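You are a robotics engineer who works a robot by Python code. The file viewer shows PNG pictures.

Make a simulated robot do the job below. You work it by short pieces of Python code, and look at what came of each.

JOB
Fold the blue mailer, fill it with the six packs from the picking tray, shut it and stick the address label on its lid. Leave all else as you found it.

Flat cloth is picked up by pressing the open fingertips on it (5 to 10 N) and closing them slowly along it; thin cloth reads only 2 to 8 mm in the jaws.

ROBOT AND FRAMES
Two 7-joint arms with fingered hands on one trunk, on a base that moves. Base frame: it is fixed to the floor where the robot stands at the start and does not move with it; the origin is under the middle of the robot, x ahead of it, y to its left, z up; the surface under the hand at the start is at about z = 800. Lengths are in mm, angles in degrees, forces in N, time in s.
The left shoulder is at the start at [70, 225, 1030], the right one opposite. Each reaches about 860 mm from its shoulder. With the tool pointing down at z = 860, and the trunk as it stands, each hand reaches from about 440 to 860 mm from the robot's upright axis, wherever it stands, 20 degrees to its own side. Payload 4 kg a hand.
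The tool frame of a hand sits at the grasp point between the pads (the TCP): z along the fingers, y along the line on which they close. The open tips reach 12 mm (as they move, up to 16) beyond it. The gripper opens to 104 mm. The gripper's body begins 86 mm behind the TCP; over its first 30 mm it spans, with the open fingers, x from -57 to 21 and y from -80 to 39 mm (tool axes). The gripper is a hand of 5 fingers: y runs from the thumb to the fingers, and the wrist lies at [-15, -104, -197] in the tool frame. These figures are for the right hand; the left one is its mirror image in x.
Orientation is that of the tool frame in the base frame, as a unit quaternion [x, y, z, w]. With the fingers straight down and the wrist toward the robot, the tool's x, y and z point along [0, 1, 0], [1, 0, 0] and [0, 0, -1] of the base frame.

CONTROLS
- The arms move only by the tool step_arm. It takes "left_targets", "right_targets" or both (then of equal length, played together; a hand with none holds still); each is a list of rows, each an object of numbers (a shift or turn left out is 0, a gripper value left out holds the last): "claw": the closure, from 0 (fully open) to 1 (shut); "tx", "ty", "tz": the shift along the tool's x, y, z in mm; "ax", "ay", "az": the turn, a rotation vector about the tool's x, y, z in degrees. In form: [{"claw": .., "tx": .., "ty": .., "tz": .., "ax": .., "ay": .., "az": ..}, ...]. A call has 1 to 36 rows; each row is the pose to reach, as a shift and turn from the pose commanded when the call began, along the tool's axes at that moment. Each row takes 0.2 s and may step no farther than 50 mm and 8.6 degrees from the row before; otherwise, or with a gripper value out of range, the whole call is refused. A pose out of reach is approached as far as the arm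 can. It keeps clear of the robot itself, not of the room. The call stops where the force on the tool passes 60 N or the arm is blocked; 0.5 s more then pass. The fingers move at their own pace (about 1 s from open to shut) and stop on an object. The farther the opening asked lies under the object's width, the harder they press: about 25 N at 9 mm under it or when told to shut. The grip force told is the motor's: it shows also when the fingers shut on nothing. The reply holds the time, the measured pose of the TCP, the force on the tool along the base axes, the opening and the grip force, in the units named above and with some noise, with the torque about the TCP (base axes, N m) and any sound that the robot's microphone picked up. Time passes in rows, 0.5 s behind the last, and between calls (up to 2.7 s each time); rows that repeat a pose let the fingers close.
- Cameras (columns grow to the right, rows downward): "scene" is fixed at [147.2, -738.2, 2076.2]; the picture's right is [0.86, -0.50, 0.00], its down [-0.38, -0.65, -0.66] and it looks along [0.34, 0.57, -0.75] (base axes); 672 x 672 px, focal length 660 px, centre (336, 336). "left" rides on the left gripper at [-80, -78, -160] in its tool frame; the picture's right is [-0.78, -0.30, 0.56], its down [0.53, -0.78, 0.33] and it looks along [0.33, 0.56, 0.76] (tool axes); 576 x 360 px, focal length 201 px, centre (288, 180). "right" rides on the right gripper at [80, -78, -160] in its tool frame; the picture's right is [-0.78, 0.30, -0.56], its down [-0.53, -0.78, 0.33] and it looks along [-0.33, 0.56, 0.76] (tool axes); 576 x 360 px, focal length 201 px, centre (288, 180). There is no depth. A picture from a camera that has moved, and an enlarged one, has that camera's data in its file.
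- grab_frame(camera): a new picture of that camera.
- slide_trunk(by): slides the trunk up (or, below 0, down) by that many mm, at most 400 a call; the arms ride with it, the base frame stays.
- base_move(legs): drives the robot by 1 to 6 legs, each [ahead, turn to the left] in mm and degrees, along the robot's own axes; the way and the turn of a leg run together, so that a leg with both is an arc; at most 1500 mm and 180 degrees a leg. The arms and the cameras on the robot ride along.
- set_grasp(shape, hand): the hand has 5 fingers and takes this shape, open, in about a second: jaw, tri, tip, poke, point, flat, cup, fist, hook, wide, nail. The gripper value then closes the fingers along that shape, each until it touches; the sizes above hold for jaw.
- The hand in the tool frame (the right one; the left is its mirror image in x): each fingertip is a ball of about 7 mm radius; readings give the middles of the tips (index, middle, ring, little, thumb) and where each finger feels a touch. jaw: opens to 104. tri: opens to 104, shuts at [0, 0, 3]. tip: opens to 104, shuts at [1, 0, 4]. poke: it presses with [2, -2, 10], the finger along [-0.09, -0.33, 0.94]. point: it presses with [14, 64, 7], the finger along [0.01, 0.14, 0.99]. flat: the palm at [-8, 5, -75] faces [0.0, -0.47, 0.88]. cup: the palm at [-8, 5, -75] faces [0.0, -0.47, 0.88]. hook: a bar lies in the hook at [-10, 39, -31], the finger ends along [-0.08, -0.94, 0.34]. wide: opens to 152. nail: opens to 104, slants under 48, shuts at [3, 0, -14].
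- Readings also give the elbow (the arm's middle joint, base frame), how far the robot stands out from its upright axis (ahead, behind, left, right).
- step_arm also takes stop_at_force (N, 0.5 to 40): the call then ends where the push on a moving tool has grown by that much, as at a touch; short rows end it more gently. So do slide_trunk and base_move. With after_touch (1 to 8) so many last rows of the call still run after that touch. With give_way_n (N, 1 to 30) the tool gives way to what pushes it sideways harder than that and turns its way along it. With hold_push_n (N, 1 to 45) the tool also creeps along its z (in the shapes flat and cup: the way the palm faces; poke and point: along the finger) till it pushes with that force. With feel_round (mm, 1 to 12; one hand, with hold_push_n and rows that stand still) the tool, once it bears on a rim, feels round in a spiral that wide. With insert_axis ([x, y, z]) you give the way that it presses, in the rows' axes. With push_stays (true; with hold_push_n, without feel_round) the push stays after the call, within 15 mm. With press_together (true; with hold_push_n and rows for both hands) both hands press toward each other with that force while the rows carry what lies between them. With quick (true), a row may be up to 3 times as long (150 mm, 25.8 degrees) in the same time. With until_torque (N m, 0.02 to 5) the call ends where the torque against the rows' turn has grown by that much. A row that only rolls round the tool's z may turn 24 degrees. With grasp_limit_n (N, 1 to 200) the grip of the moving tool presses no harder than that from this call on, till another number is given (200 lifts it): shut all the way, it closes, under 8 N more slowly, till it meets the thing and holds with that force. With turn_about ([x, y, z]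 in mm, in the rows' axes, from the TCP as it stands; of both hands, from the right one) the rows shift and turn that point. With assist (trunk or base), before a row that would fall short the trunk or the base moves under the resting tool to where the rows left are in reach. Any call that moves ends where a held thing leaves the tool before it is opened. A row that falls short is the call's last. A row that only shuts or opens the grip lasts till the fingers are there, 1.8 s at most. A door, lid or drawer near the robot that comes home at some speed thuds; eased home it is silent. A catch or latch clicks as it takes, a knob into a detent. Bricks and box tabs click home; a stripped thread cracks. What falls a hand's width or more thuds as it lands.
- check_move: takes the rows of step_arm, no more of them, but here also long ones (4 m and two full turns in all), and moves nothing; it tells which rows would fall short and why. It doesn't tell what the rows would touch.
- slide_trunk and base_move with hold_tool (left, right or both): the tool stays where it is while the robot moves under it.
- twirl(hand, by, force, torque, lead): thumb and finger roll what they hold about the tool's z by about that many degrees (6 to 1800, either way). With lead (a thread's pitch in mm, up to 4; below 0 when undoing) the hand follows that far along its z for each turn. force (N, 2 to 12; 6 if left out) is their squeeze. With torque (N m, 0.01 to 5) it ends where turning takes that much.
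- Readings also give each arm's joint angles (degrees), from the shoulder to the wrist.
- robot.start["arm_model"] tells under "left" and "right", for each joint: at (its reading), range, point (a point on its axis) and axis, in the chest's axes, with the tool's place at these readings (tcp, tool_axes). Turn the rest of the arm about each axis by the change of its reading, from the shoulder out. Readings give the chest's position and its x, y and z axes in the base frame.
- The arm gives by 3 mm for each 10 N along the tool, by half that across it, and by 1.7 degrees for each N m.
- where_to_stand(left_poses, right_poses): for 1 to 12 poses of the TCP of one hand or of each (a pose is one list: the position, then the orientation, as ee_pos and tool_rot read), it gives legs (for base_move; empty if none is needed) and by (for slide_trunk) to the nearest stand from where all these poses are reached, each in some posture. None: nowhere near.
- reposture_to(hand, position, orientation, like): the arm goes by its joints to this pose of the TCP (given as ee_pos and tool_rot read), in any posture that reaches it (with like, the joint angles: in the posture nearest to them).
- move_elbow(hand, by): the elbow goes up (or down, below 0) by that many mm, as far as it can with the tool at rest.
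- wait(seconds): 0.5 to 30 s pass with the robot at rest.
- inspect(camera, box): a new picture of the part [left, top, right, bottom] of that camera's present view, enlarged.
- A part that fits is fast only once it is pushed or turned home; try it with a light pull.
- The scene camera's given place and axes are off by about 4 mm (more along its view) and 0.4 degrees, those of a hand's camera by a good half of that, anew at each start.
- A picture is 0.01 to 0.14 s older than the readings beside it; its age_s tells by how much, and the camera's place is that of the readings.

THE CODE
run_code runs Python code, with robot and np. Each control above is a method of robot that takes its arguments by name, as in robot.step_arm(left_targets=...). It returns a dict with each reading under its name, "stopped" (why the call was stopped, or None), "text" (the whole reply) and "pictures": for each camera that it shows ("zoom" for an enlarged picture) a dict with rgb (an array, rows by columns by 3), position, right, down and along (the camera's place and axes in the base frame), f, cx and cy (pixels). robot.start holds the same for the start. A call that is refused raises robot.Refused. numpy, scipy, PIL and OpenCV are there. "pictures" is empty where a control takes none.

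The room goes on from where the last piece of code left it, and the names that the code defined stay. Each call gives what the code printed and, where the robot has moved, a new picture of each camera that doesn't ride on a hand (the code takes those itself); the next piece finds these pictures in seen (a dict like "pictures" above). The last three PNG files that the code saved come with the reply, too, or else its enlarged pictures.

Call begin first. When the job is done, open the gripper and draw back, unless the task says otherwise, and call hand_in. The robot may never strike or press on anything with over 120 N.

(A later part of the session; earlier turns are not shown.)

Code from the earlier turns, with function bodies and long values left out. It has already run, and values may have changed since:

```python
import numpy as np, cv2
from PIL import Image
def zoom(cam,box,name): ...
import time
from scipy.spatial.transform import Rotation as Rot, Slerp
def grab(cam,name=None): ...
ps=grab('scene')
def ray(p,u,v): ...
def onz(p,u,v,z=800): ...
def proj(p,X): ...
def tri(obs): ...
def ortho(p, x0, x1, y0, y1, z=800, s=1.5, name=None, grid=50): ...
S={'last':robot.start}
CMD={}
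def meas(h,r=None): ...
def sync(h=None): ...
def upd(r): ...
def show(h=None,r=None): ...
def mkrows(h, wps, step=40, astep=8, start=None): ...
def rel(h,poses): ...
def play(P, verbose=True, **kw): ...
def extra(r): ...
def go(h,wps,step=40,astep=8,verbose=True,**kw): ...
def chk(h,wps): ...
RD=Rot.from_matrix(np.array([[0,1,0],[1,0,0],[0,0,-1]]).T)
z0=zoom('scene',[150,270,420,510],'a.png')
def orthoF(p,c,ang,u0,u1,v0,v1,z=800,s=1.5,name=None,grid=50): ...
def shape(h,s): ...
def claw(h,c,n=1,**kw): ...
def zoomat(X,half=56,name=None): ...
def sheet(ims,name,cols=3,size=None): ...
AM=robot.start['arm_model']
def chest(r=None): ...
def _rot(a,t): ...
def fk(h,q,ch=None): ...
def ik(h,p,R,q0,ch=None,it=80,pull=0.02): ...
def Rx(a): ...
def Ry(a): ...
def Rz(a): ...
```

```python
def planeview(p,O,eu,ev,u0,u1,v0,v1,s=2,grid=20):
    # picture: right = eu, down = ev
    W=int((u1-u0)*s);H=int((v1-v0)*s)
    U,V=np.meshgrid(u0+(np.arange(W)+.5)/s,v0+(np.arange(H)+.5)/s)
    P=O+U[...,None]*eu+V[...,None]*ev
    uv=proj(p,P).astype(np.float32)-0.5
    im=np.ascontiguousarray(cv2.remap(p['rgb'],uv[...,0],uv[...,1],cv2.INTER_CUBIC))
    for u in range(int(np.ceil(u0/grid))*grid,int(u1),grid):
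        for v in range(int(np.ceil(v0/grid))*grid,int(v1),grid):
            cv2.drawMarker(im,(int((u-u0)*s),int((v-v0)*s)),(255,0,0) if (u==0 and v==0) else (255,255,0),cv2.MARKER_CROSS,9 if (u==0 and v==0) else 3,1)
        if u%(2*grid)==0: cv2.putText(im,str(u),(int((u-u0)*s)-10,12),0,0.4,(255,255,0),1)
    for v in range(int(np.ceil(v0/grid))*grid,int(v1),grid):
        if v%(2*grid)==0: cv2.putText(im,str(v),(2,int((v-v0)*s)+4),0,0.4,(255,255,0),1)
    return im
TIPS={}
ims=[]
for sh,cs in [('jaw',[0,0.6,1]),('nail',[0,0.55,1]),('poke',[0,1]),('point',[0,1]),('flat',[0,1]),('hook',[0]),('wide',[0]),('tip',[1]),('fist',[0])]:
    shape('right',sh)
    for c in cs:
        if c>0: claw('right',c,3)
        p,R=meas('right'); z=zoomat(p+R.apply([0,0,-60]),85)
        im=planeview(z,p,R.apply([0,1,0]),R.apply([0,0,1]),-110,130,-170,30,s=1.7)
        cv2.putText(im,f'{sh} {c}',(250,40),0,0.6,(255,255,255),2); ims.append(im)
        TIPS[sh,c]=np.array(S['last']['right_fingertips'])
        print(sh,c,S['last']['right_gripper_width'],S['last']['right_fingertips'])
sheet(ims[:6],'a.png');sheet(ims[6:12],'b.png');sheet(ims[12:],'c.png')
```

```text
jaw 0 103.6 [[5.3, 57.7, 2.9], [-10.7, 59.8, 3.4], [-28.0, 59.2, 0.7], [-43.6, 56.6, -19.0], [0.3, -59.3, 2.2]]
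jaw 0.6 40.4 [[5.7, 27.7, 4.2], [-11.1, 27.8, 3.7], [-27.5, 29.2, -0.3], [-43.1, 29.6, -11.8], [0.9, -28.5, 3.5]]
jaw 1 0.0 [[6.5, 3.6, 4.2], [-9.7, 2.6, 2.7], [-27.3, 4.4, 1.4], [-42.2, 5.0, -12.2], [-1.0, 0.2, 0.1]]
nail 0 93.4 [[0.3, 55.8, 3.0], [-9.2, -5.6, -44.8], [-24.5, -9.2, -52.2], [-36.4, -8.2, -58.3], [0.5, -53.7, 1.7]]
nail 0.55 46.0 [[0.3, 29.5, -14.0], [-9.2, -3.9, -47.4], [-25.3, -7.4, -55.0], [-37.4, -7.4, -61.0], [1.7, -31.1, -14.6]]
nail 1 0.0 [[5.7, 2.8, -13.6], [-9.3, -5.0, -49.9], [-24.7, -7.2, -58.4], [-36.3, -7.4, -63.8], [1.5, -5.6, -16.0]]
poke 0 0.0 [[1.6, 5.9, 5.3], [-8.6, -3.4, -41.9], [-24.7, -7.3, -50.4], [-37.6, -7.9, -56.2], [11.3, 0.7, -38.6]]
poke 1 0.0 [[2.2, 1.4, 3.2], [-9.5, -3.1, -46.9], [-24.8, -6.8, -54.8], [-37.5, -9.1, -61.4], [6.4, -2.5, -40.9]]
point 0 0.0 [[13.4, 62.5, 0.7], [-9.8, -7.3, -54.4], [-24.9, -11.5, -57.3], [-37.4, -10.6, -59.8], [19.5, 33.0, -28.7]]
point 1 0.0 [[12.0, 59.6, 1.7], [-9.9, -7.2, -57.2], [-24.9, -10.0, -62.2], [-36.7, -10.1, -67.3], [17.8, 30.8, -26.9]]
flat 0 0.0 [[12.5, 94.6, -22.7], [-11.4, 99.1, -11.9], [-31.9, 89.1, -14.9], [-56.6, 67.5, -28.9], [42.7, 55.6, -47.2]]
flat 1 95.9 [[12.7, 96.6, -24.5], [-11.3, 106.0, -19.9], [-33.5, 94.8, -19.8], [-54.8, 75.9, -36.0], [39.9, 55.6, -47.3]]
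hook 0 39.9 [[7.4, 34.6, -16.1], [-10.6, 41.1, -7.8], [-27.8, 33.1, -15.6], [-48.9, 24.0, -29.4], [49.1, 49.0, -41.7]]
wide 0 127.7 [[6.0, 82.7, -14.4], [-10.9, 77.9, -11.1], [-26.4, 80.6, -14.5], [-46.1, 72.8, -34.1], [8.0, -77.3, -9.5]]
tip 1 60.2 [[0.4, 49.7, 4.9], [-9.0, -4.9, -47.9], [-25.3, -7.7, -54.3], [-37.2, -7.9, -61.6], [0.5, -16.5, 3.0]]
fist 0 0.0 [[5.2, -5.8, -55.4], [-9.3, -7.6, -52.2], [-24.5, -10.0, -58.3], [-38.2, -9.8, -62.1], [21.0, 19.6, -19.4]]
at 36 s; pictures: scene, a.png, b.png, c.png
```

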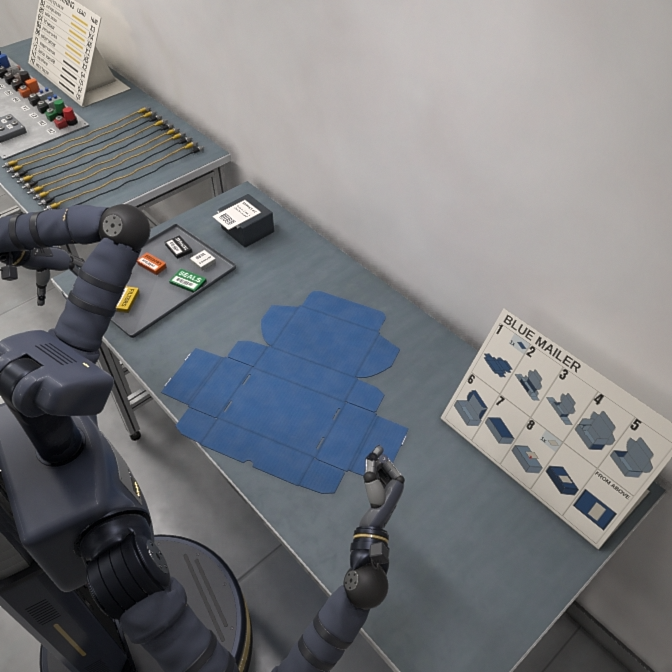

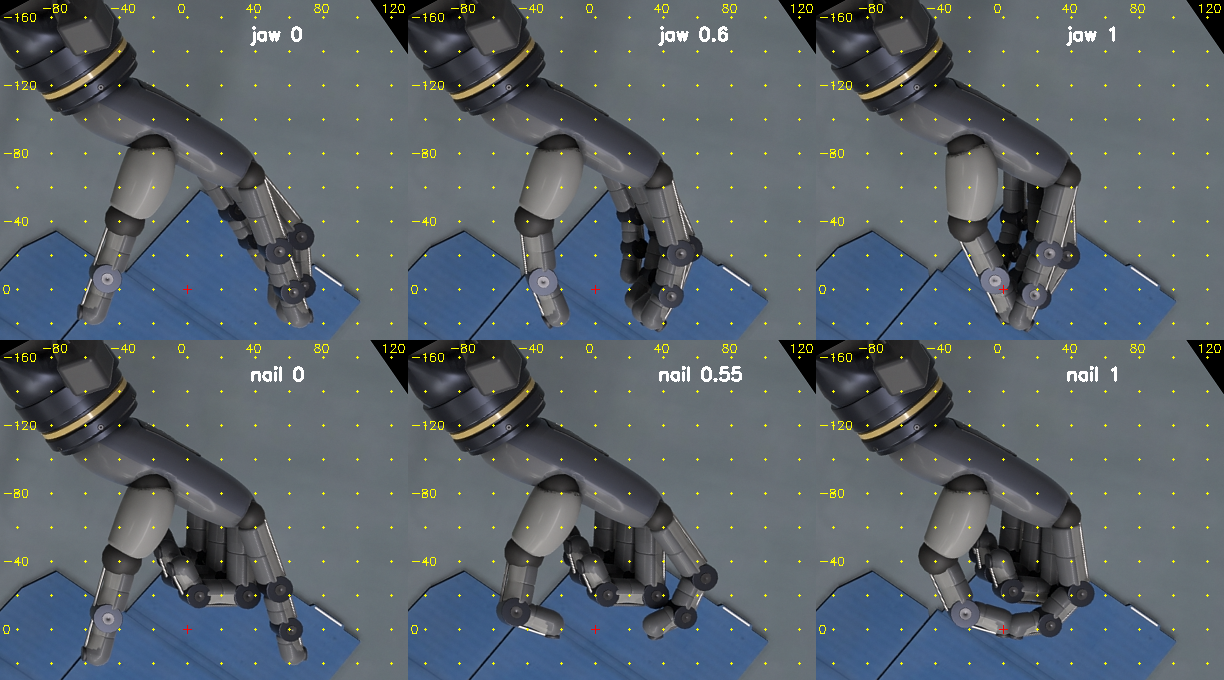

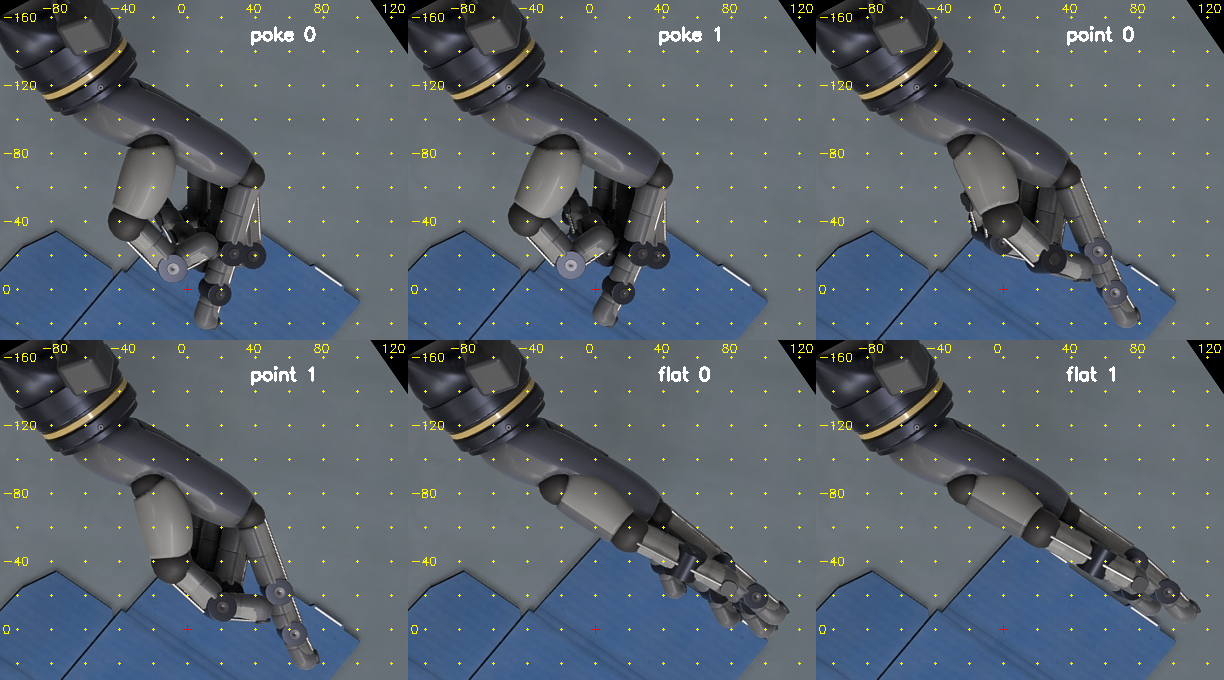

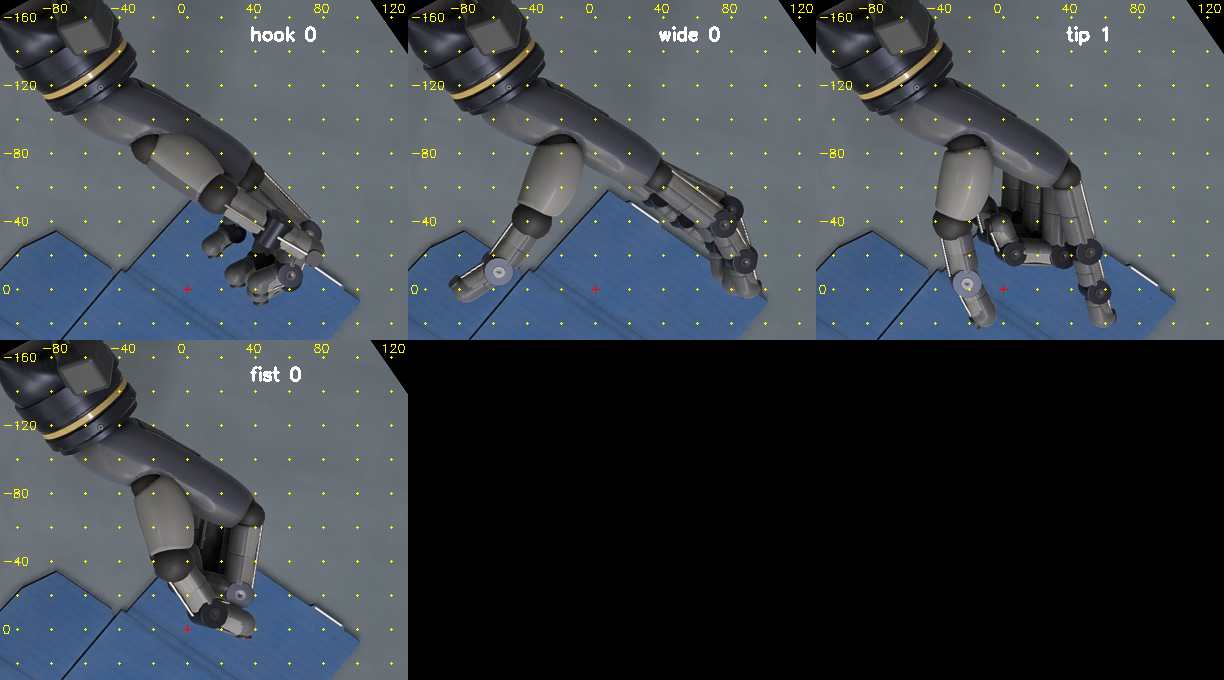

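```python
shape('right','nail'); claw('right',0.55,8)
p,R=meas('right'); print(S['last']['right_fingertips'],S['last']['right_gripper_width'])
z=zoomat(p+R.apply([0,0,-10]),40,'a.png')
im=planeview(z,p,R.apply([0,1,0]),R.apply([0,0,1]),-70,70,-60,30,s=7,grid=10); Image.fromarray(im).save('b.png')
r=robot.inspect(camera='right',box=[230,130,380,280]); Image.fromarray(r['pictures']['zoom']['rgb']).save('c.png')
```

```text
[[0.2, 31.0, -14.2], [-9.1, -4.0, -47.1], [-25.4, -7.5, -55.4], [-36.8, -8.5, -61.8], [0.8, -31.1, -14.1]] 47.3
at 40 s; pictures: scene, a.png, b.png, c.png
```

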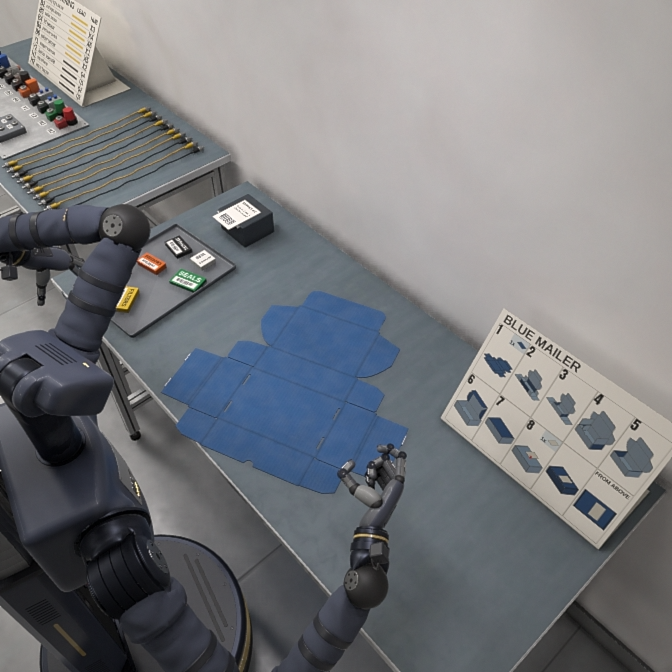

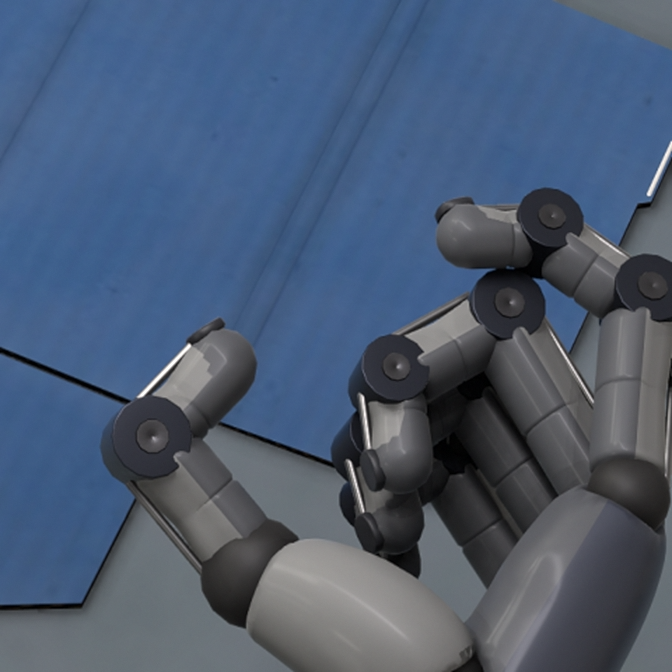

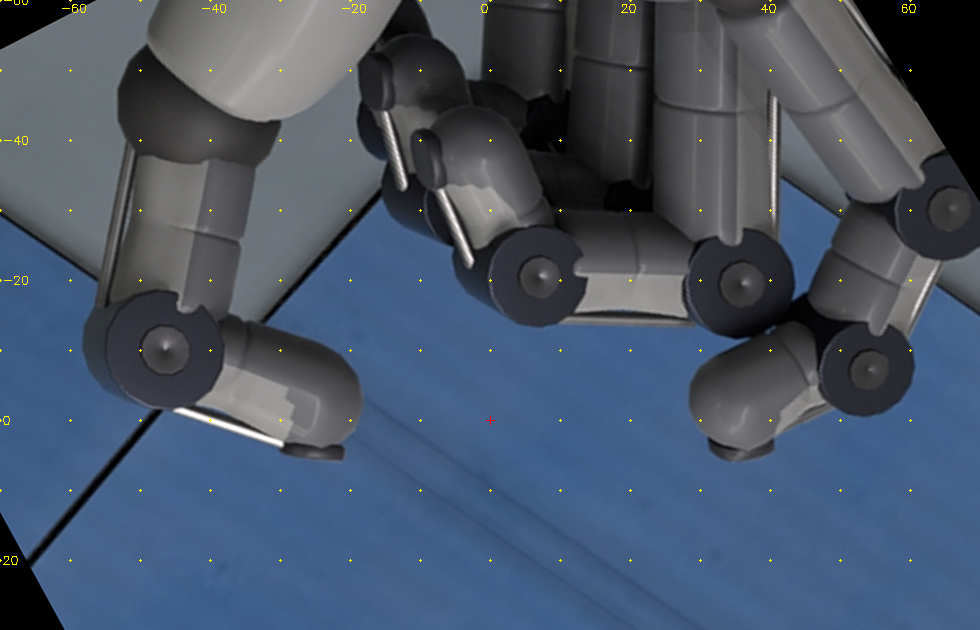

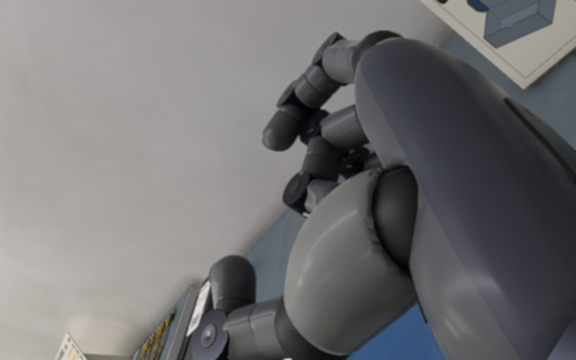

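```python
def ori(yaw,pitch=0,roll=0):
    # tool down, y along heading 'yaw'; pitch>0 swings the fingers (z) toward y (wrist lower); roll about y
    return Rz(yaw)*RD*Rx(-pitch)*Ry(roll)
print(ori(0,20).apply([0,0,1]))
seeds={'right':[[118,30,-75,110,-90,95,-90],[15,44,10,115,-65,43,-126],[60,40,-60,100,-90,60,-60],[40,40,-40,90,-100,60,0]]}
seeds['left']=[[s[0],s[1],-s[2],s[3],-s[4],s[5],-s[6]] for s in seeds['right']]
def bestik(h,p,R,ch=None,it=50):
    b=None
    for s in seeds[h]:
        q,e,m,pts=ik(h,np.array(p,float),R,s,ch,it=it)
        sc=m if e<3 else -e
        if b is None or sc>b[0]: b=(sc,q,pts)
    return b
t=time.time()
poses=[((-190,-50,10),0,0),((-40,-50,70),0,0),((0,-320,10),90,0),((0,-120,30),90,0),((260,-215,10),90,0),((0,-20,10),60,0),((0,-20,10),90,0),((60,-140,200),90,30),((0,100,30),30,0),((100,0,300),45,0)]
for D in [520,600]:
  for H in [1030,1180,1330]:
    ch=(np.array([0,0,H]),np.eye(3))
    print(D,H,[int(bestik('right',[D+p[0],p[1],800+p[2]],ori(y,pi),ch,40)[0]) for p,y,pi in poses])
print(time.time()-t)
```

```text
[ 0.3  0.  -0.9]
520 1030 [-30, 22, 27, 32, -97, 3, 25, 33, 34, -11]
520 1180 [8, 24, 35, 39, -121, 15, 39, 37, 27, 5]
520 1330 [-11, 5, 42, 48, -177, 24, 36, 38, 12, 10]
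600 1030 [9, 38, 22, 30, -161, 8, 33, 22, 31, 5]
600 1180 [12, 28, 30, 38, -206, 19, 35, 27, 28, 1]
600 1330 [-11, 12, -25, 32, -265, 30, 5, -11, 20, 4]
6.648219108581543
at 40 s; pictures: none, as the robot has not moved
```

```python
r=go('right',[([480,-250,1060],ori(30))])
r=upd(robot.slide_trunk(by=130)); sync(); show()
r=go('left',[([330,380,1130],ori(-15))])
r=upd(robot.base_move(legs=[[0,35],[-190,0],[0,-35],[165,0],[0,26]])); sync(); print(r['text'])
```

```text
R p [ 479.9 -250.6 1060.6] F [ 0.1  0.3 -0.7] w 47.3 g 0.1 J [85, 54, -38, 108, -92, 102, -160]
  > right joints allow a turn about the tool's z of: [160.0, -10.0]
L p [ 159.2  491.1 1128.2] F [-1.5 -0.3  0.5] w 103.6 g 0.0 J [132, 14, 62, 126, 69, 109, 36]
R p [ 480.8 -250.3 1190.1] F [ 0.3  0.1 -0.3] w 47.3 g 0.1 J [86, 54, -39, 108, -92, 102, -160]
L p [ 327.   379.4 1131.6] F [-0.2  0.3  0.3] w 103.5 g 0.1 J [116, -19, 72, 131, 85, 115, 56]
  > left joints allow a turn about the tool's z of: [120.0, 0.0]
clock: 54.8
left_ee_pos: [132.1, 377.9, 1130.6]
left_tool_rot: [0.633, 0.774, 0.002, -0.001]
left_wrist_force: [-0.6, -0.1, 0.1]
left_ft_torque: [-0.01, -0.01, -0.01]
left_gripper_width: 103.5
left_gripper_force: 0.1
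left_shape: jaw
left_fingertips: [[-6.2, 57.8, 2.1], [10.6, 59.5, 4.2], [27.9, 59.8, 0.8], [42.4, 57.5, -19.1], [0.0, -59.2, 2.4]]
left_joint angles: [116.0, -18.9, 72.5, 130.6, 84.7, 115.4, 56.1]
left_elbow: [262.0, 172.0, 1305.9]
right_ee_pos: [549.0, -117.1, 1191.2]
right_tool_rot: [0.287, 0.958, 0.0, 0.0]
right_wrist_force: [-0.8, -0.6, 0.1]
right_ft_torque: [-0.01, 0.01, 0.03]
right_gripper_width: 47.3
right_gripper_force: 0.0
right_shape: nail
right_fingertips: [[0.2, 31.0, -14.2], [-9.1, -4.0, -47.1], [-25.4, -7.5, -55.4], [-36.8, -8.5, -61.8], [0.8, -31.1, -14.1]]
right_joint angles: [85.9, 54.6, -38.7, 108.0, -91.4, 101.9, -159.9]
right_elbow: [468.7, -422.1, 1161.5]
trunk travel left (down, up): [-655.0, 285.0]
robot x, y, heading: [8.3, -106.6, 26.3]
stands out: [543.0, 270.0, 474.0, 568.0]
chest position: [8.3, -107.7, 1161.4]
chest axes: [[0.895, 0.446, -0.0002], [-0.446, 0.895, 0.0003], [0.0003, -0.0002, 1.0]]
at 55 s; pictures: scene
```

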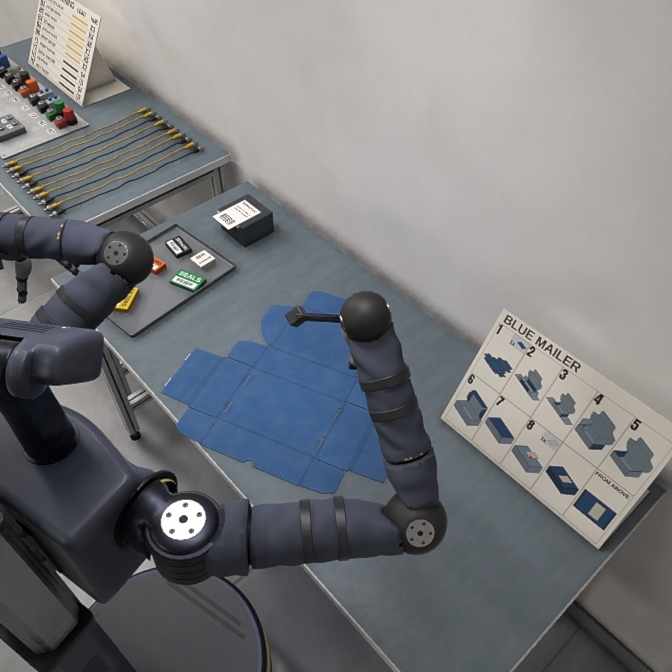

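```python
shape('right','point')
def tips(h,r=None):
    p,R=meas(h,r); return p+R.apply(np.array((r or S['last'])[h+'_fingertips']))
def at(X,R,off): return np.array(X,float)-R.apply(off)
PT=np.array([13.4,62.5,0.7])
R=ori(10,15)
r=go('right',[(at([560,-280,900],R,PT),R),(at([560,-280,830],R,PT),R)])
print(tips('right')[0])
r=go('right',[(at([560,-280,795],R,PT),R)],step=2,stop_at_force=2.5)
print(tips('right')[0],r['right_fingertips'][0])
r=upd(robot.wait(seconds=1)); show('right'); print(tips('right')[0]); extra(r)
CAL=[]
X=tips('right')[0]; z=zoomat(X,30,'a.png'); print(proj(z,X)); CAL.append([X,z])
```

```text
!! off right [ 16.8  71.4 184.9] 18.6
R p [ 519.5 -232.3  999.4] F [-0.9 -0.6  0.1] w 96.1 g 0.1 J [50, 104, -49, 144, -122, 53, -124]
  > right hand out of reach, approached as far as the arm can: row 7 (row 7: joint 4 at its end (1 is at the shoulder); short by 29.0 mm and 4.0 degrees)
  > right joints allow a turn about the tool's z of: [0.0, -20.0]
[ 567.2 -191.7 1009.7]
  !! off right [ 19.2  67.1 184.5] 18.6
R p [ 521.9 -236.6  964. ] F [ 0.3 -0.6  0.5] w 96.1 g 0.0 J [47, 104, -56, 144, -132, 49, -118]
  > right joints allow a turn about the tool's z of: [0.0, -20.0]
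[ 569.6 -196.   974.3] [13.5, 62.0, -0.7]
R p [ 521.9 -236.6  964.2] F [-0.4  0.5  0.2] w 96.1 g 0.1 J [47, 104, -56, 144, -132, 49, -118]
[ 569.6 -196.   974.5]
  > left_mean force: [-0.18, -0.1, -0.07]
  > right_mean force: [0.25, -0.17, -0.22]
[337.3 346. ]
at 63 s; pictures: scene, a.png
```

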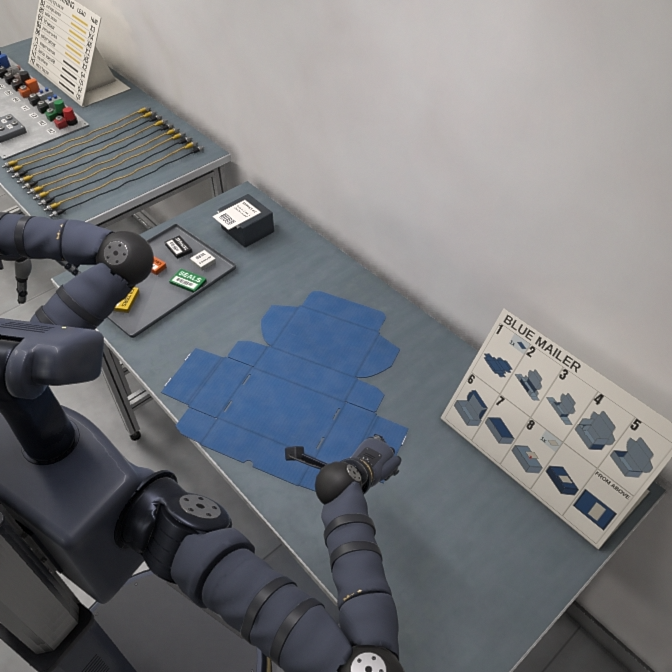

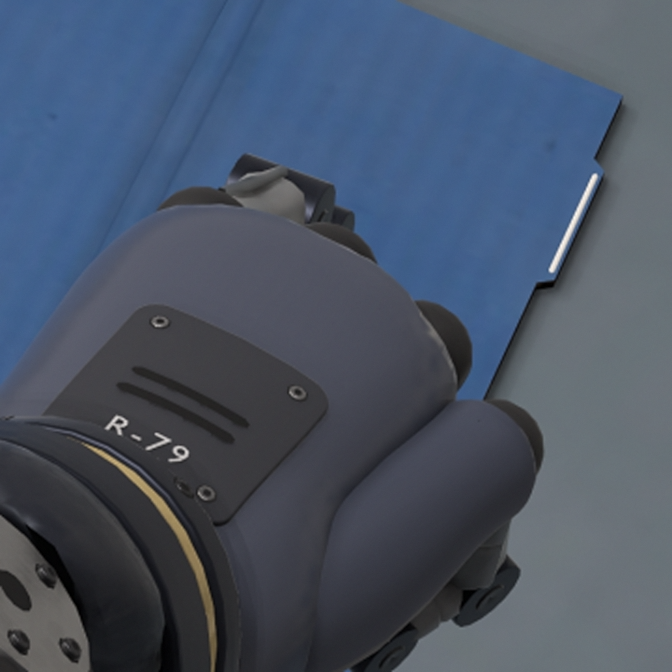

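```python
class Abort(Exception): pass
def precheck(P):
    n=max(len(v) for v in P.values())
    idx=list(range(n)) if n<=36 else sorted(set(np.linspace(0,n-1,36).round().astype(int)))
    args={h+'_targets':[{k:v for k,v in row.items() if k!='claw'} for row in rel(h,[P[h][min(i,len(P[h])-1)] for i in idx])] for h in P}
    r=robot.check_move(**args)
    return 'every row is in reach' in r['text'], r['text']
def play(P,verbose=True,check=True,stopok=None,**kw):
    P=dict(P); n=max(len(v) for v in P.values())
    for h in P: P[h]=P[h]+[P[h][-1]]*(n-len(P[h]))
    if check:
        ok,t=precheck(P)
        if not ok: raise Abort('precheck: '+t)
    if stopok is None: stopok='stop_at_force' in kw
    i=0
    while i<n:
        j=min(n,i+36)
        for h in P:
            for k in range(i,j):
                if np.degrees((CMD[h][1].inv()*P[h][k][1]).magnitude())>165: j=k;break
        args={h+'_targets':rel(h,P[h][i:j]) for h in P}
        r=upd(robot.step_arm(**args,**kw))
        short='out of reach' in r['text']
        if r['stopped'] or short or kw.get('hold_push_n') or kw.get('give_way_n'):
            for h in P: sync(h)
            if short or (r['stopped'] and not stopok):
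                for h in P: show(h,r)
                extra(r); raise Abort('stopped or short')
            if r['stopped']: break
        else:
            for h in P:
                CMD[h]=(P[h][j-1][0],P[h][j-1][1])
                pm,Rm=meas(h); e=np.linalg.norm(pm-CMD[h][0]); ea=np.degrees((Rm.inv()*CMD[h][1]).magnitude())
                if e>5 or ea>2.5: print('  !! off',h,pm-CMD[h][0],round(ea,1))
        i=j
    if verbose:
        for h in P: show(h,r)
        extra(r)
    else:
        for l in r['text'].split('\n'):
            if any(w in l for w in ['sound','click','thud','crack','heard']): print('  >',l)
    return r
def extra(r):
    for l in r['text'].split('\n'):
        if 'joints allow' in l: continue
        if not any(l.startswith(k) for k in ['clock','left_ee','right_ee','left_tool','right_tool','left_wrist','right_wrist','left_ft','right_ft','left_gr','right_gr','left_shape','right_shape','left_fingertips','right_fingertips','left_joint','right_joint','left_elbow','right_elbow','trunk travel','robot x','stands out','chest']) and l.strip():
            print('  >',l)
def claw(h,c,n=1,**kw):
    return play({h:[(CMD[h][0],CMD[h][1],c)]*n},verbose=False,check=False,**kw)
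def hold(s=0.6):
    r=upd(robot.wait(seconds=s)); return r
def mf(h,s=0.6):
    r=hold(s); return np.array(r[h+'_mean force'])
sync()
R=ori(10,15)
r=go('right',[(at([700,-230,900],R,PT),R),(at([700,-230,830],R,PT),R)])
print(tips('right')[0])
r=go('right',[(at([700,-230,795],R,PT),R)],step=2,stop_at_force=2.5)
print(tips('right')[0],r['right_fingertips'][0])
print(mf('right')); print(tips('right')[0])
CAL=[]
X=tips('right')[0]; z=zoomat(X,30,'a.png'); print(proj(z,X)); CAL.append([X,z])
```

```text
R p [ 639.1 -252.6  816.1] F [ 0.3 -0.9  0.3] w 96.1 g 0.0 J [-9, 44, 4, 117, -164, 60, -142]
[ 695.6 -228.9  832.8]
Traceback (most recent call last):
  File "code15", line 59, in <module>
    r=go('right',[(at([700,-230,795],R,PT),R)],step=2,stop_at_force=2.5)
  File "code5", line 70, in go
    return play({h:mkrows(h,wps,step,astep)},verbose=verbose,**kw)
  File "code15", line 14, in play
    if not ok: raise Abort('precheck: '+t)
               ^^^^^^^^^^^^^^^^^^^^^^^^^^^
Abort: precheck: right hand would fall short: row 6, 7, 8, 9, 10, 11, 12, 13, 14, 15, 16, 17, 18 (row 6: joint 5 at its end (1 is at the shoulder); short by 3.0 mm and 1.0 degrees; another posture of the arm reaches the last pose; with assist the robot looks for a place from which the rows are in reach)
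right fingertips at the last pose, as now bent (base frame): [[696.0, -228.0, 797.0], [620.0, -265.0, 835.0], [619.0, -282.0, 839.0], [620.0, -294.0, 842.0], [659.0, -232.0, 815.0]]
at 67 s; pictures: scene
```

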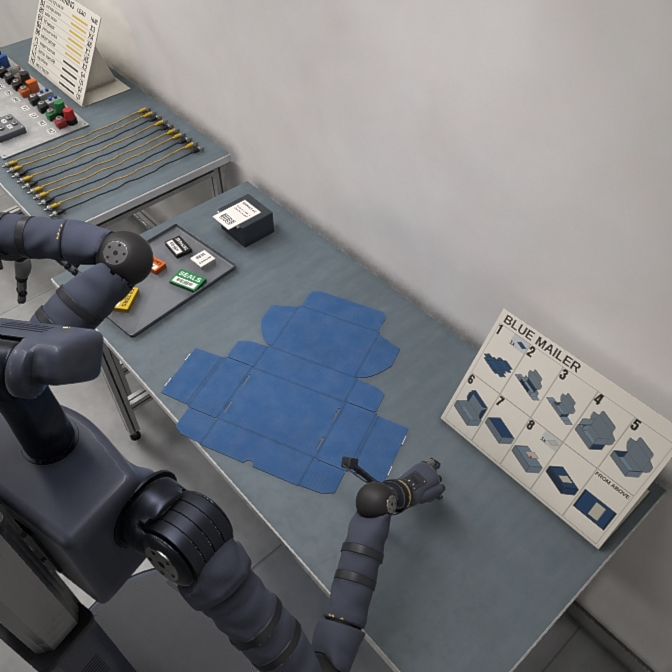

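```python
print(S['last']['right_elbow'])
rs=np.random.RandomState(0)
def allik(h,p,R,ch=None,n=14,it=50):
    rng=np.array(AM[h]['range']); out=[]
    ss=list(seeds[h])+[S['last'][h+'_joint angles']]+[rng[:,0]+(0.15+0.7*rs.rand(7))*(rng[:,1]-rng[:,0]) for _ in range(n)]
    for s in ss:
        q,e,m,pts=ik(h,np.array(p,float),R,s,ch,it=it)
        if e<3 and not any(np.abs(q-o[1]).max()<15 for o in out): out.append((m,q,pts))
    return sorted(out,key=lambda o:-o[0])
def pik(h,p,R,ch=None):
    o=allik(h,p,R,ch)
    for m,q,pts in o: print(int(m),np.round(q).astype(int).tolist(),'elbow',np.round(pts[3]),'wrist',np.round(pts[5]))
    return o
o=pik('right',at([700,-230,805],R,PT),R)
r=upd(robot.move_elbow(hand='right',by=200)); show('right'); print(r['right_elbow']); extra(r)
```

```text
[259.8, -493.3, 923.6]
30 [11, 74, -40, 113, 7, -49, 81] elbow [ 341. -542. 1061.] wrist [ 496. -295.  953.]
30 [57, 79, -94, 113, 3, -47, 98] elbow [ 376. -532. 1114.] wrist [ 496. -295.  953.]
28 [1, 6, 26, 113, 12, -65, -8] elbow [ 209. -304.  834.] wrist [ 496. -295.  953.]
1 [82, -22, 122, 113, -9, -68, -109] elbow [ 398.  -44. 1108.] wrist [ 496. -295.  953.]
R p [ 639.2 -252.2  816.3] F [-0.3  0.3 -0.2] w 96.1 g 0.1 J [-9, 44, 4, 117, -164, 60, -142]
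[259.0, -489.1, 923.1]
  > right hand out of reach, approached as far as the arm can: row 1
at 67 s; pictures: scene
```

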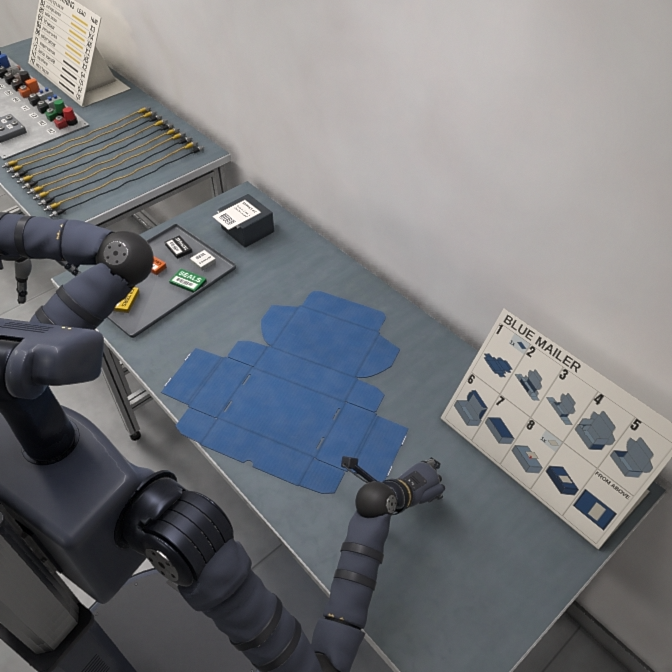

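```python
sync()
R=ori(30,0)
r=go('right',[(CMD['right'][0]+[0,0,60],None),([660,-150,1020],R)])
o=pik('right',[660,-150,1020],R)
o2=pik('left',[400,380,1050],ori(0))
```

```text
R p [ 661.2 -150.8 1020.2] F [-0.2 -0.4  0.3] w 96.1 g 0.0 J [49, 50, -22, 106, -126, 94, -157]
30 [59, 60, -40, 106, 62, -84, 31] elbow [ 436. -459. 1086.] wrist [ 577. -215. 1217.]
29 [96, 69, -87, 106, -107, 67, -142] elbow [ 428. -485. 1176.] wrist [ 577. -215. 1217.]
27 [80, 67, -67, 106, -111, 73, -144] elbow [ 432. -480. 1143.] wrist [ 577. -215. 1217.]
23 [-37, 124, 31, 106, 87, -42, 43] elbow [ 407. -460. 1303.] wrist [ 577. -215. 1217.]
21 [49, 51, -23, 106, 54, -94, 24] elbow [ 438. -426. 1036.] wrist [ 577. -215. 1217.]
1 [60, -17, 40, 106, -28, -113, -49] elbow [ 387.  -78. 1013.] wrist [ 577. -215. 1217.]
1 [131, -22, 132, 106, 99, 53, 91] elbow [ 340.  -71. 1355.] wrist [ 577. -216. 1217.]
1 [44, 22, 5, 106, 25, -114, 0] elbow [ 428. -289.  955.] wrist [ 577. -215. 1217.]
41 [109, 62, -100, 102, 91, -60, 16] elbow [  -9.  450. 1215.] wrist [ 296.  395. 1247.]
41 [96, 62, -82, 102, 86, -66, 16] elbow [  -2.  453. 1180.] wrist [ 296.  395. 1247.]
33 [70, 56, -48, 102, 75, -81, 13] elbow [  23.  446. 1107.] wrist [ 296.  395. 1247.]
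14 [-36, 132, 31, 102, 116, -35, 8] elbow [  -2.  404. 1336.] wrist [ 296.  395. 1247.]
6 [82, 60, -64, 102, -100, 74, -165] elbow [   8.  452. 1143.] wrist [ 296.  395. 1247.]
at 69 s; pictures: scene
```

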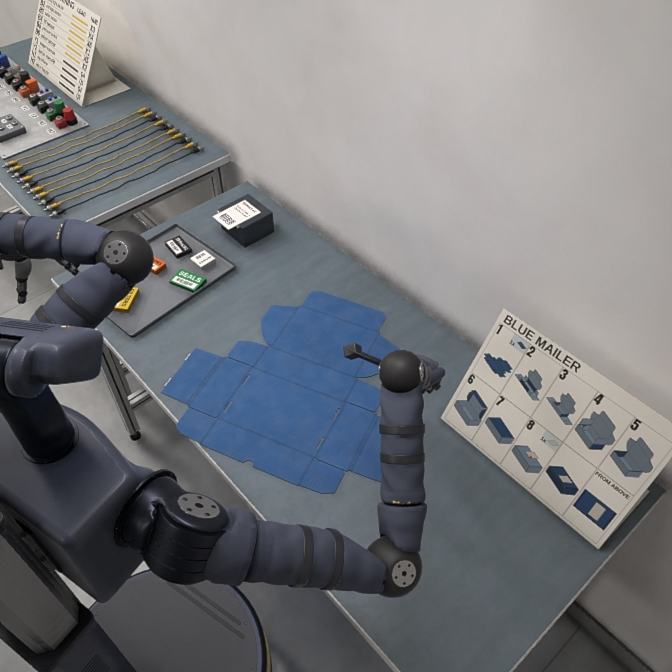

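```python
seeds['right']=[[80,65,-70,106,65,-70,30],[57,79,-94,113,3,-47,98],[60,50,-60,80,30,-60,60],[60,50,-60,80,60,-60,-30]]
seeds['left']=seeds['right']
def repo(h,p,R,like=None):
    if like is None:
        q,e,m,pts=ik(h,np.array(p,float),R,seeds[h][0]); like=q
        if e>3: raise Abort('no ik')
    r=upd(robot.reposture_to(hand=h,position=[float(x) for x in p],orientation=[float(x) for x in R.as_quat()],like=[float(x) for x in like]))
    sync(h); show(h); extra(r); return r
r=go('right',[([590,-100,1080],R)])
r=repo('right',[590,-100,1080],R)
r=repo('left',[380,400,1100],ori(10))
```

```text
R p [ 591.  -101.7 1076.9] F [0.6 0.4 0. ] w 96.1 g 0.0 J [67, 52, -37, 116, -119, 102, -138]
R p [ 588.7 -100.8 1079.1] F [-0.2 -0.3 -0.3] w 96.1 g 0.0 J [98, 62, -77, 116, 74, -83, 50]
Traceback (most recent call last):
  File "code18", line 11, in <module>
    r=repo('left',[380,400,1100],ori(10))
  File "code18", line 7, in repo
    r=upd(robot.reposture_to(hand=h,position=[float(x) for x in p],orientation=[float(x) for x in R.as_quat()],like=[float(x) for x in like]))
          ~~~~~~~~~~~~~~~~~~^^^^^^^^^^^^^^^^^^^^^^^^^^^^^^^^^^^^^^^^^^^^^^^^^^^^^^^^^^^^^^^^^^^^^^^^^^^^^^^^^^^^^^^^^^^^^^^^^^^^^^^^^^^^^^^^^
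Refused: it found no way there; nothing moved
at 75 s; pictures: scene
```

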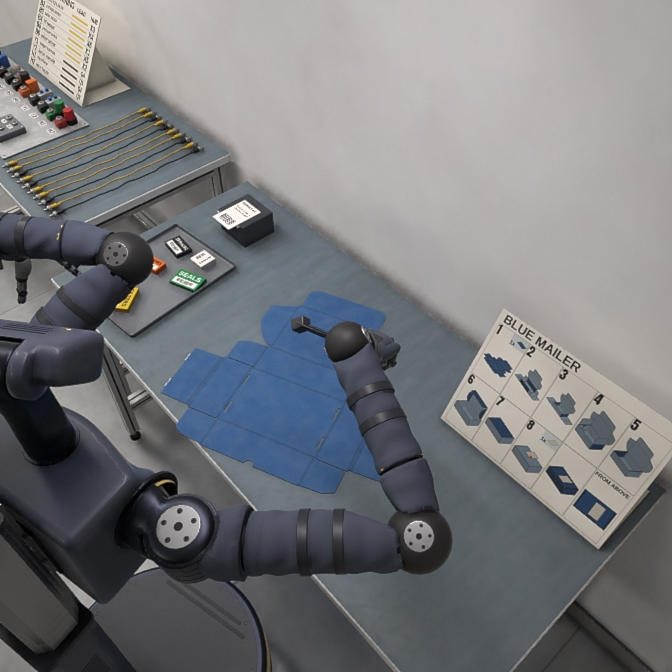

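```python
q0=np.array(S['last']['left_joint angles']); 
q1,e,m,pts=ik('left',np.array([380,400,1100.]),ori(10),seeds['left'][0]); print(q1,e,m)
for t in np.linspace(0,1,9):
    q=q0+(q1-q0)*t; p,R_,pts,_=fk('left',q); print(round(t,2),np.round(q),'tcp',np.round(p),'elbow',np.round(pts[3]),'wrist',np.round(pts[5]))
```

```text
[ 95.9  62.9 -72.6 102.6  82.9 -77.6  23.9] 1.9559240510638292e-13 37.35721935800794
0.0 [116. -19.  72. 130.  84. 116.  56.] tcp [ 133.  377. 1132.] elbow [ 263.  170. 1304.] wrist [  27.  371. 1329.]
0.12 [114.  -9.  54. 127.  84.  91.  52.] tcp [ -26.  469. 1195.] elbow [ 251.  226. 1301.] wrist [ -20.  352. 1386.]
0.25 [111.   2.  36. 123.  84.  67.  48.] tcp [-186.  446. 1331.] elbow [ 231.  277. 1292.] wrist [ -40.  314. 1438.]
0.38 [109.  12.  18. 120.  84.  43.  44.] tcp [-243.  315. 1502.] elbow [ 205.  323. 1279.] wrist [ -24.  271. 1481.]
0.5 [106.  22.  -0. 116.  84.  19.  40.] tcp [-136.  155. 1634.] elbow [ 174.  363. 1262.] wrist [  27.  239. 1506.]
0.62 [104.  32. -18. 113.  83.  -5.  36.] tcp [  98.   69. 1656.] elbow [ 136.  397. 1242.] wrist [ 104.  233. 1504.]
0.75 [101.  42. -36. 110.  83. -29.  32.] tcp [ 337.  111. 1539.] elbow [  93.  424. 1222.] wrist [ 186.  260. 1469.]
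0.88 [ 98.  53. -54. 106.  83. -53.  28.] tcp [ 450.  251. 1323.] elbow [  45.  443. 1201.] wrist [ 250.  319. 1398.]
1.0 [ 96.  63. -73. 103.  83. -78.  24.] tcp [ 380.  400. 1100.] elbow [  -8.  453. 1181.] wrist [ 275.  397. 1297.]
at 75 s; pictures: none, as the robot has not moved
```

```python
Rl=ori(20,35)
r=go('left',[([480,480,1150],Rl)])
print(r['left_elbow'])
o=pik('left',[480,480,1150],Rl)
try:
    r=repo('left',[480,480,1150],Rl)
except robot.Refused as e: print(e)
```

```text
Traceback (most recent call last):
  File "code20", line 2, in <module>
    r=go('left',[([480,480,1150],Rl)])
  File "code5", line 70, in go
    return play({h:mkrows(h,wps,step,astep)},verbose=verbose,**kw)
  File "code15", line 14, in play
    if not ok: raise Abort('precheck: '+t)
               ^^^^^^^^^^^^^^^^^^^^^^^^^^^
Abort: precheck: left hand would fall short: row 1, 2, 3, 4, 5, 6, 7, 8, 9, 10 (row 1: the arm would meet the robot's body; short by 30.0 mm and 3.0 degrees; another posture of the arm reaches the last pose; with assist the robot looks for a place from which the rows are in reach)
left fingertips at the last pose, as now bent (base frame): [[529.0, 491.0, 1181.0], [525.0, 507.0, 1180.0], [517.0, 523.0, 1184.0], [500.0, 533.0, 1198.0], [436.0, 464.0, 1114.0]]
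at 75 s; pictures: scene
```

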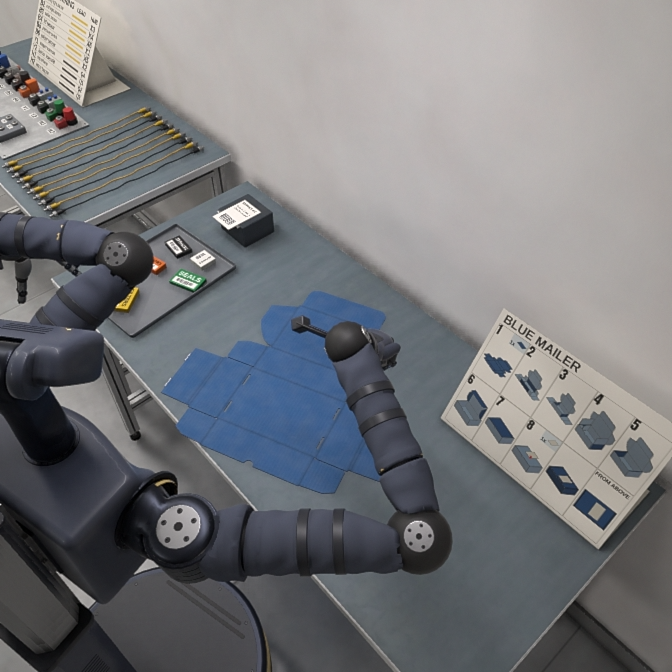

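```python
def jpath(h,W,n=4):
    q0=np.array(S['last'][h+'_joint angles'])
    for w in W:
        w=np.array(w,float)
        for t in np.linspace(0,1,n+1)[1:]:
            q=q0+(w-q0)*t; p,R_,pts,_=fk(h,q); print(np.round(q),'tcp',np.round(p),'elbow',np.round(pts[3]),'wrist',np.round(pts[5]))
        q0=w; print()
W=[[105,5,55,100,84,80,50],[85,25,20,80,84,40,40],[75,40,-15,80,84,0,35],[80,52,-50,92,84,-45,28],[96,63,-73,103,83,-78,24]]
jpath('left',W,2)
```

```text
[111.  -7.  64. 115.  84.  98.  53.] tcp [  32.  501. 1162.] elbow [ 254.  240. 1282.] wrist [  24.  428. 1374.]
[105.   5.  55. 100.  84.  80.  50.] tcp [ -69.  595. 1244.] elbow [ 231.  304. 1253.] wrist [  30.  482. 1410.]

[95. 15. 38. 90. 84. 60. 45.] tcp [-105.  622. 1422.] elbow [ 207.  350. 1201.] wrist [  78.  496. 1443.]
[85. 25. 20. 80. 84. 40. 40.] tcp [  18.  625. 1570.] elbow [ 171.  387. 1151.] wrist [ 158.  519. 1431.]

[80. 32.  2. 80. 84. 20. 38.] tcp [ 191.  548. 1634.] elbow [ 139.  407. 1129.] wrist [ 212.  500. 1417.]
[ 75.  40. -15.  80.  84.   0.  35.] tcp [ 393.  490. 1551.] elbow [ 104.  423. 1110.] wrist [ 269.  491. 1364.]

[ 78.  46. -32.  86.  84. -22.  32.] tcp [ 499.  392. 1420.] elbow [  78.  434. 1123.] wrist [ 296.  448. 1344.]
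[ 80.  52. -50.  92.  84. -45.  28.] tcp [ 516.  355. 1223.] elbow [  51.  444. 1133.] wrist [ 314.  419. 1296.]

[ 88.  58. -62.  98.  84. -62.  26.] tcp [ 460.  367. 1153.] elbow [  23.  450. 1161.] wrist [ 296.  403. 1301.]
[ 96.  63. -73. 103.  83. -78.  24.] tcp [ 377.  399. 1096.] elbow [  -9.  453. 1181.] wrist [ 275.  395. 1295.]
at 75 s; pictures: none, as the robot has not moved
```

```python
def jgo(h,q):
    p,R_,pts,_=fk(h,np.array(q,float)); return repo(h,p,Rot.from_matrix(R_),like=q)
W=[[105,5,55,100,84,80,50],[85,25,20,80,84,40,40],[77,37,-10,80,84,10,36],[80,52,-50,92,84,-45,28],[96,63,-73,103,83,-78,24]]
for w in W: jgo('left',w)
```

```text
L p [ -69.3  594.8 1246.1] F [-0.1 -0.1 -0.5] w 103.5 g 0.0 J [105, 5, 55, 100, 84, 80, 50]
L p [  19.   624.5 1572.8] F [0.5 0.2 0.2] w 103.6 g 0.1 J [93, 10, 39, 80, 54, 24, 52]
L p [ 322.4  503.  1605.1] F [ 0.4 -1.   0.4] w 103.6 g 0.0 J [-33, 125, 46, 80, 129, 61, 62]
L p [ 513.4  355.  1223.9] F [ 1.2  0.5 -0.9] w 103.6 g 0.1 J [78, 54, -53, 94, 84, -41, 29]
L p [ 376.   399.9 1122.5] F [0.5 1.  0.7] w 103.6 g 0.0 J [88, 62, -62, 103, 80, -82, 23]
at 93 s; pictures: scene
```

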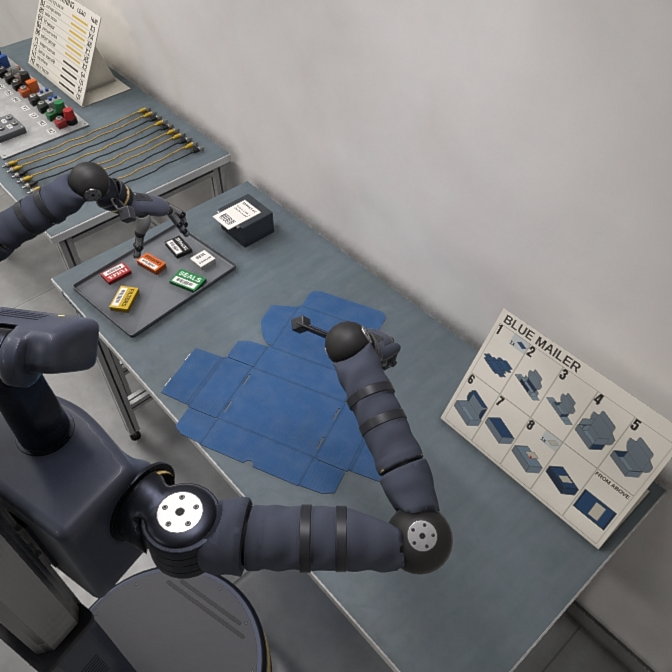

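```python
sync(); print(S['last']['chest position'])
R=ori(10,20)
r=go('right',[(at([700,-230,900],R,PT),R),(at([700,-230,825],R,PT),R)])
print(tips('right')[0], r['right_elbow'])
r=go('right',[(at([700,-230,795],R,PT),R)],step=2,stop_at_force=2.5)
print(tips('right')[0],r['right_fingertips'][0])
print(mf('right')); print(tips('right')[0])
CAL=[]
X=tips('right')[0]; z=zoomat(X,30,'a.png'); print(proj(z,X)); CAL.append([X,z])
```

```text
[7.2, -108.1, 1183.6]
R p [ 641.5 -254.6  807.1] F [0.6 0.9 0. ] w 96.1 g 0.0 J [47, 78, -87, 113, -8, -49, 105]
[ 696.4 -231.4  828.9] [371.0, -535.3, 1123.5]
R p [ 643.2 -252.4  782.9] F [-0.2 -1.3  1.1] w 0.0 g 0.1 J [44, 75, -87, 110, -12, -49, 108]
  STOP: stopped in row 13 (right hand): the force on the tool changed by as much as was asked; the commanded pose now lies on the row's line, as far along as the tool got
  > right_touch: [[14.7, 61.5, 4.9], -, -, -, -]
  > stopped in row 13 (right hand): the force on the tool changed by as much as was asked; the commanded pose now lies on the row's line, as far along as the tool got
[ 698.9 -228.4  804.3] [14.0, 62.8, 0.3]
[-0.4 -0.6  2.3]
[ 699.1 -228.5  804.5]
[340.5 346.7]
at 99 s; pictures: scene, a.png
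```

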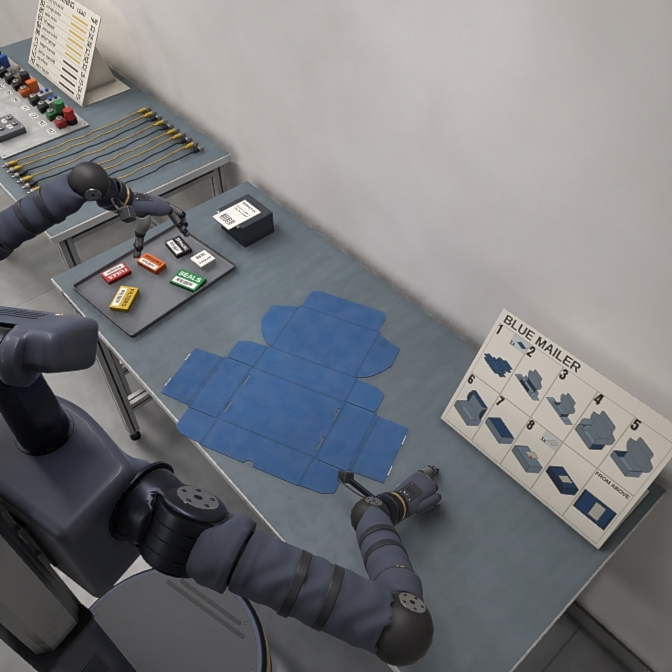

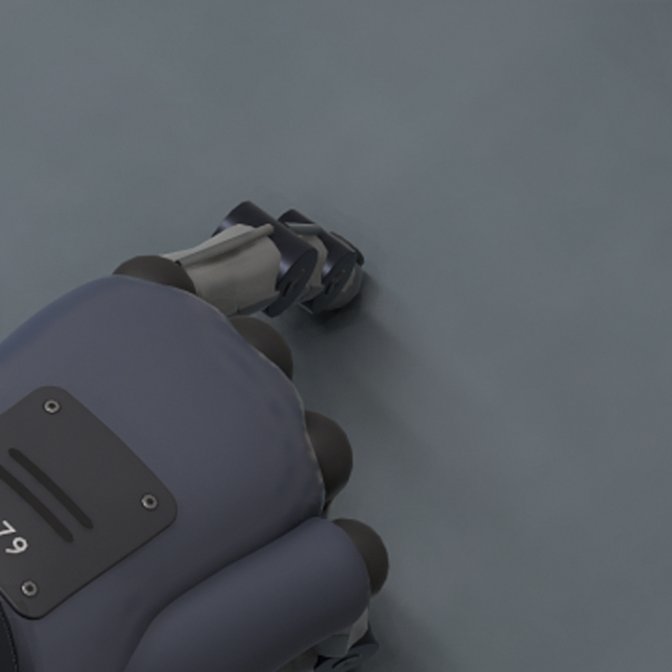

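```python
CAL[0].append((330,280))
r=go('right',[(CMD['right'][0]+[0,0,40],None),([600,-330,950],ori(20,10))],verbose=False)
shape('left','point')
PTL=np.array([-13.4,62.5,0.7])
ims=[]
Rl=ori(0,10)
for X,yaw in [([450,650,900],20),([600,380,830],0),([400,200,830],-30),([560,20,830],-30),([520,150,1000],-30)]:
    Rl=ori(yaw,10)
    go('left',[(at(np.array(X)+[0,0,40],Rl,PTL),Rl),(at(X,Rl,PTL),Rl)],verbose=False)
    T=[]
    for i in range(3): hold(0.5); T.append(tips('left')[0])
    X=np.mean(T,0); z=zoomat(X,20); uv=proj(z,X); print(X,uv); CAL.append([X,z])
    ims.append(z['rgb'][136:436,186:486].copy())
    go('left',[(CMD['left'][0]+[0,0,40],None)],verbose=False)
sheet(ims,'a.png')
```

```text
[450.  649.3 903.1] [345.6 350.7]
[598.  379.3 828.9] [336.2 346.8]
[399.2 198.2 831. ] [343.6 336.8]
[560.2  20.5 830.7] [342.8 344.5]
[ 520.7  148.5 1003.5] [343.1 343. ]
at 123 s; pictures: scene, a.png
```

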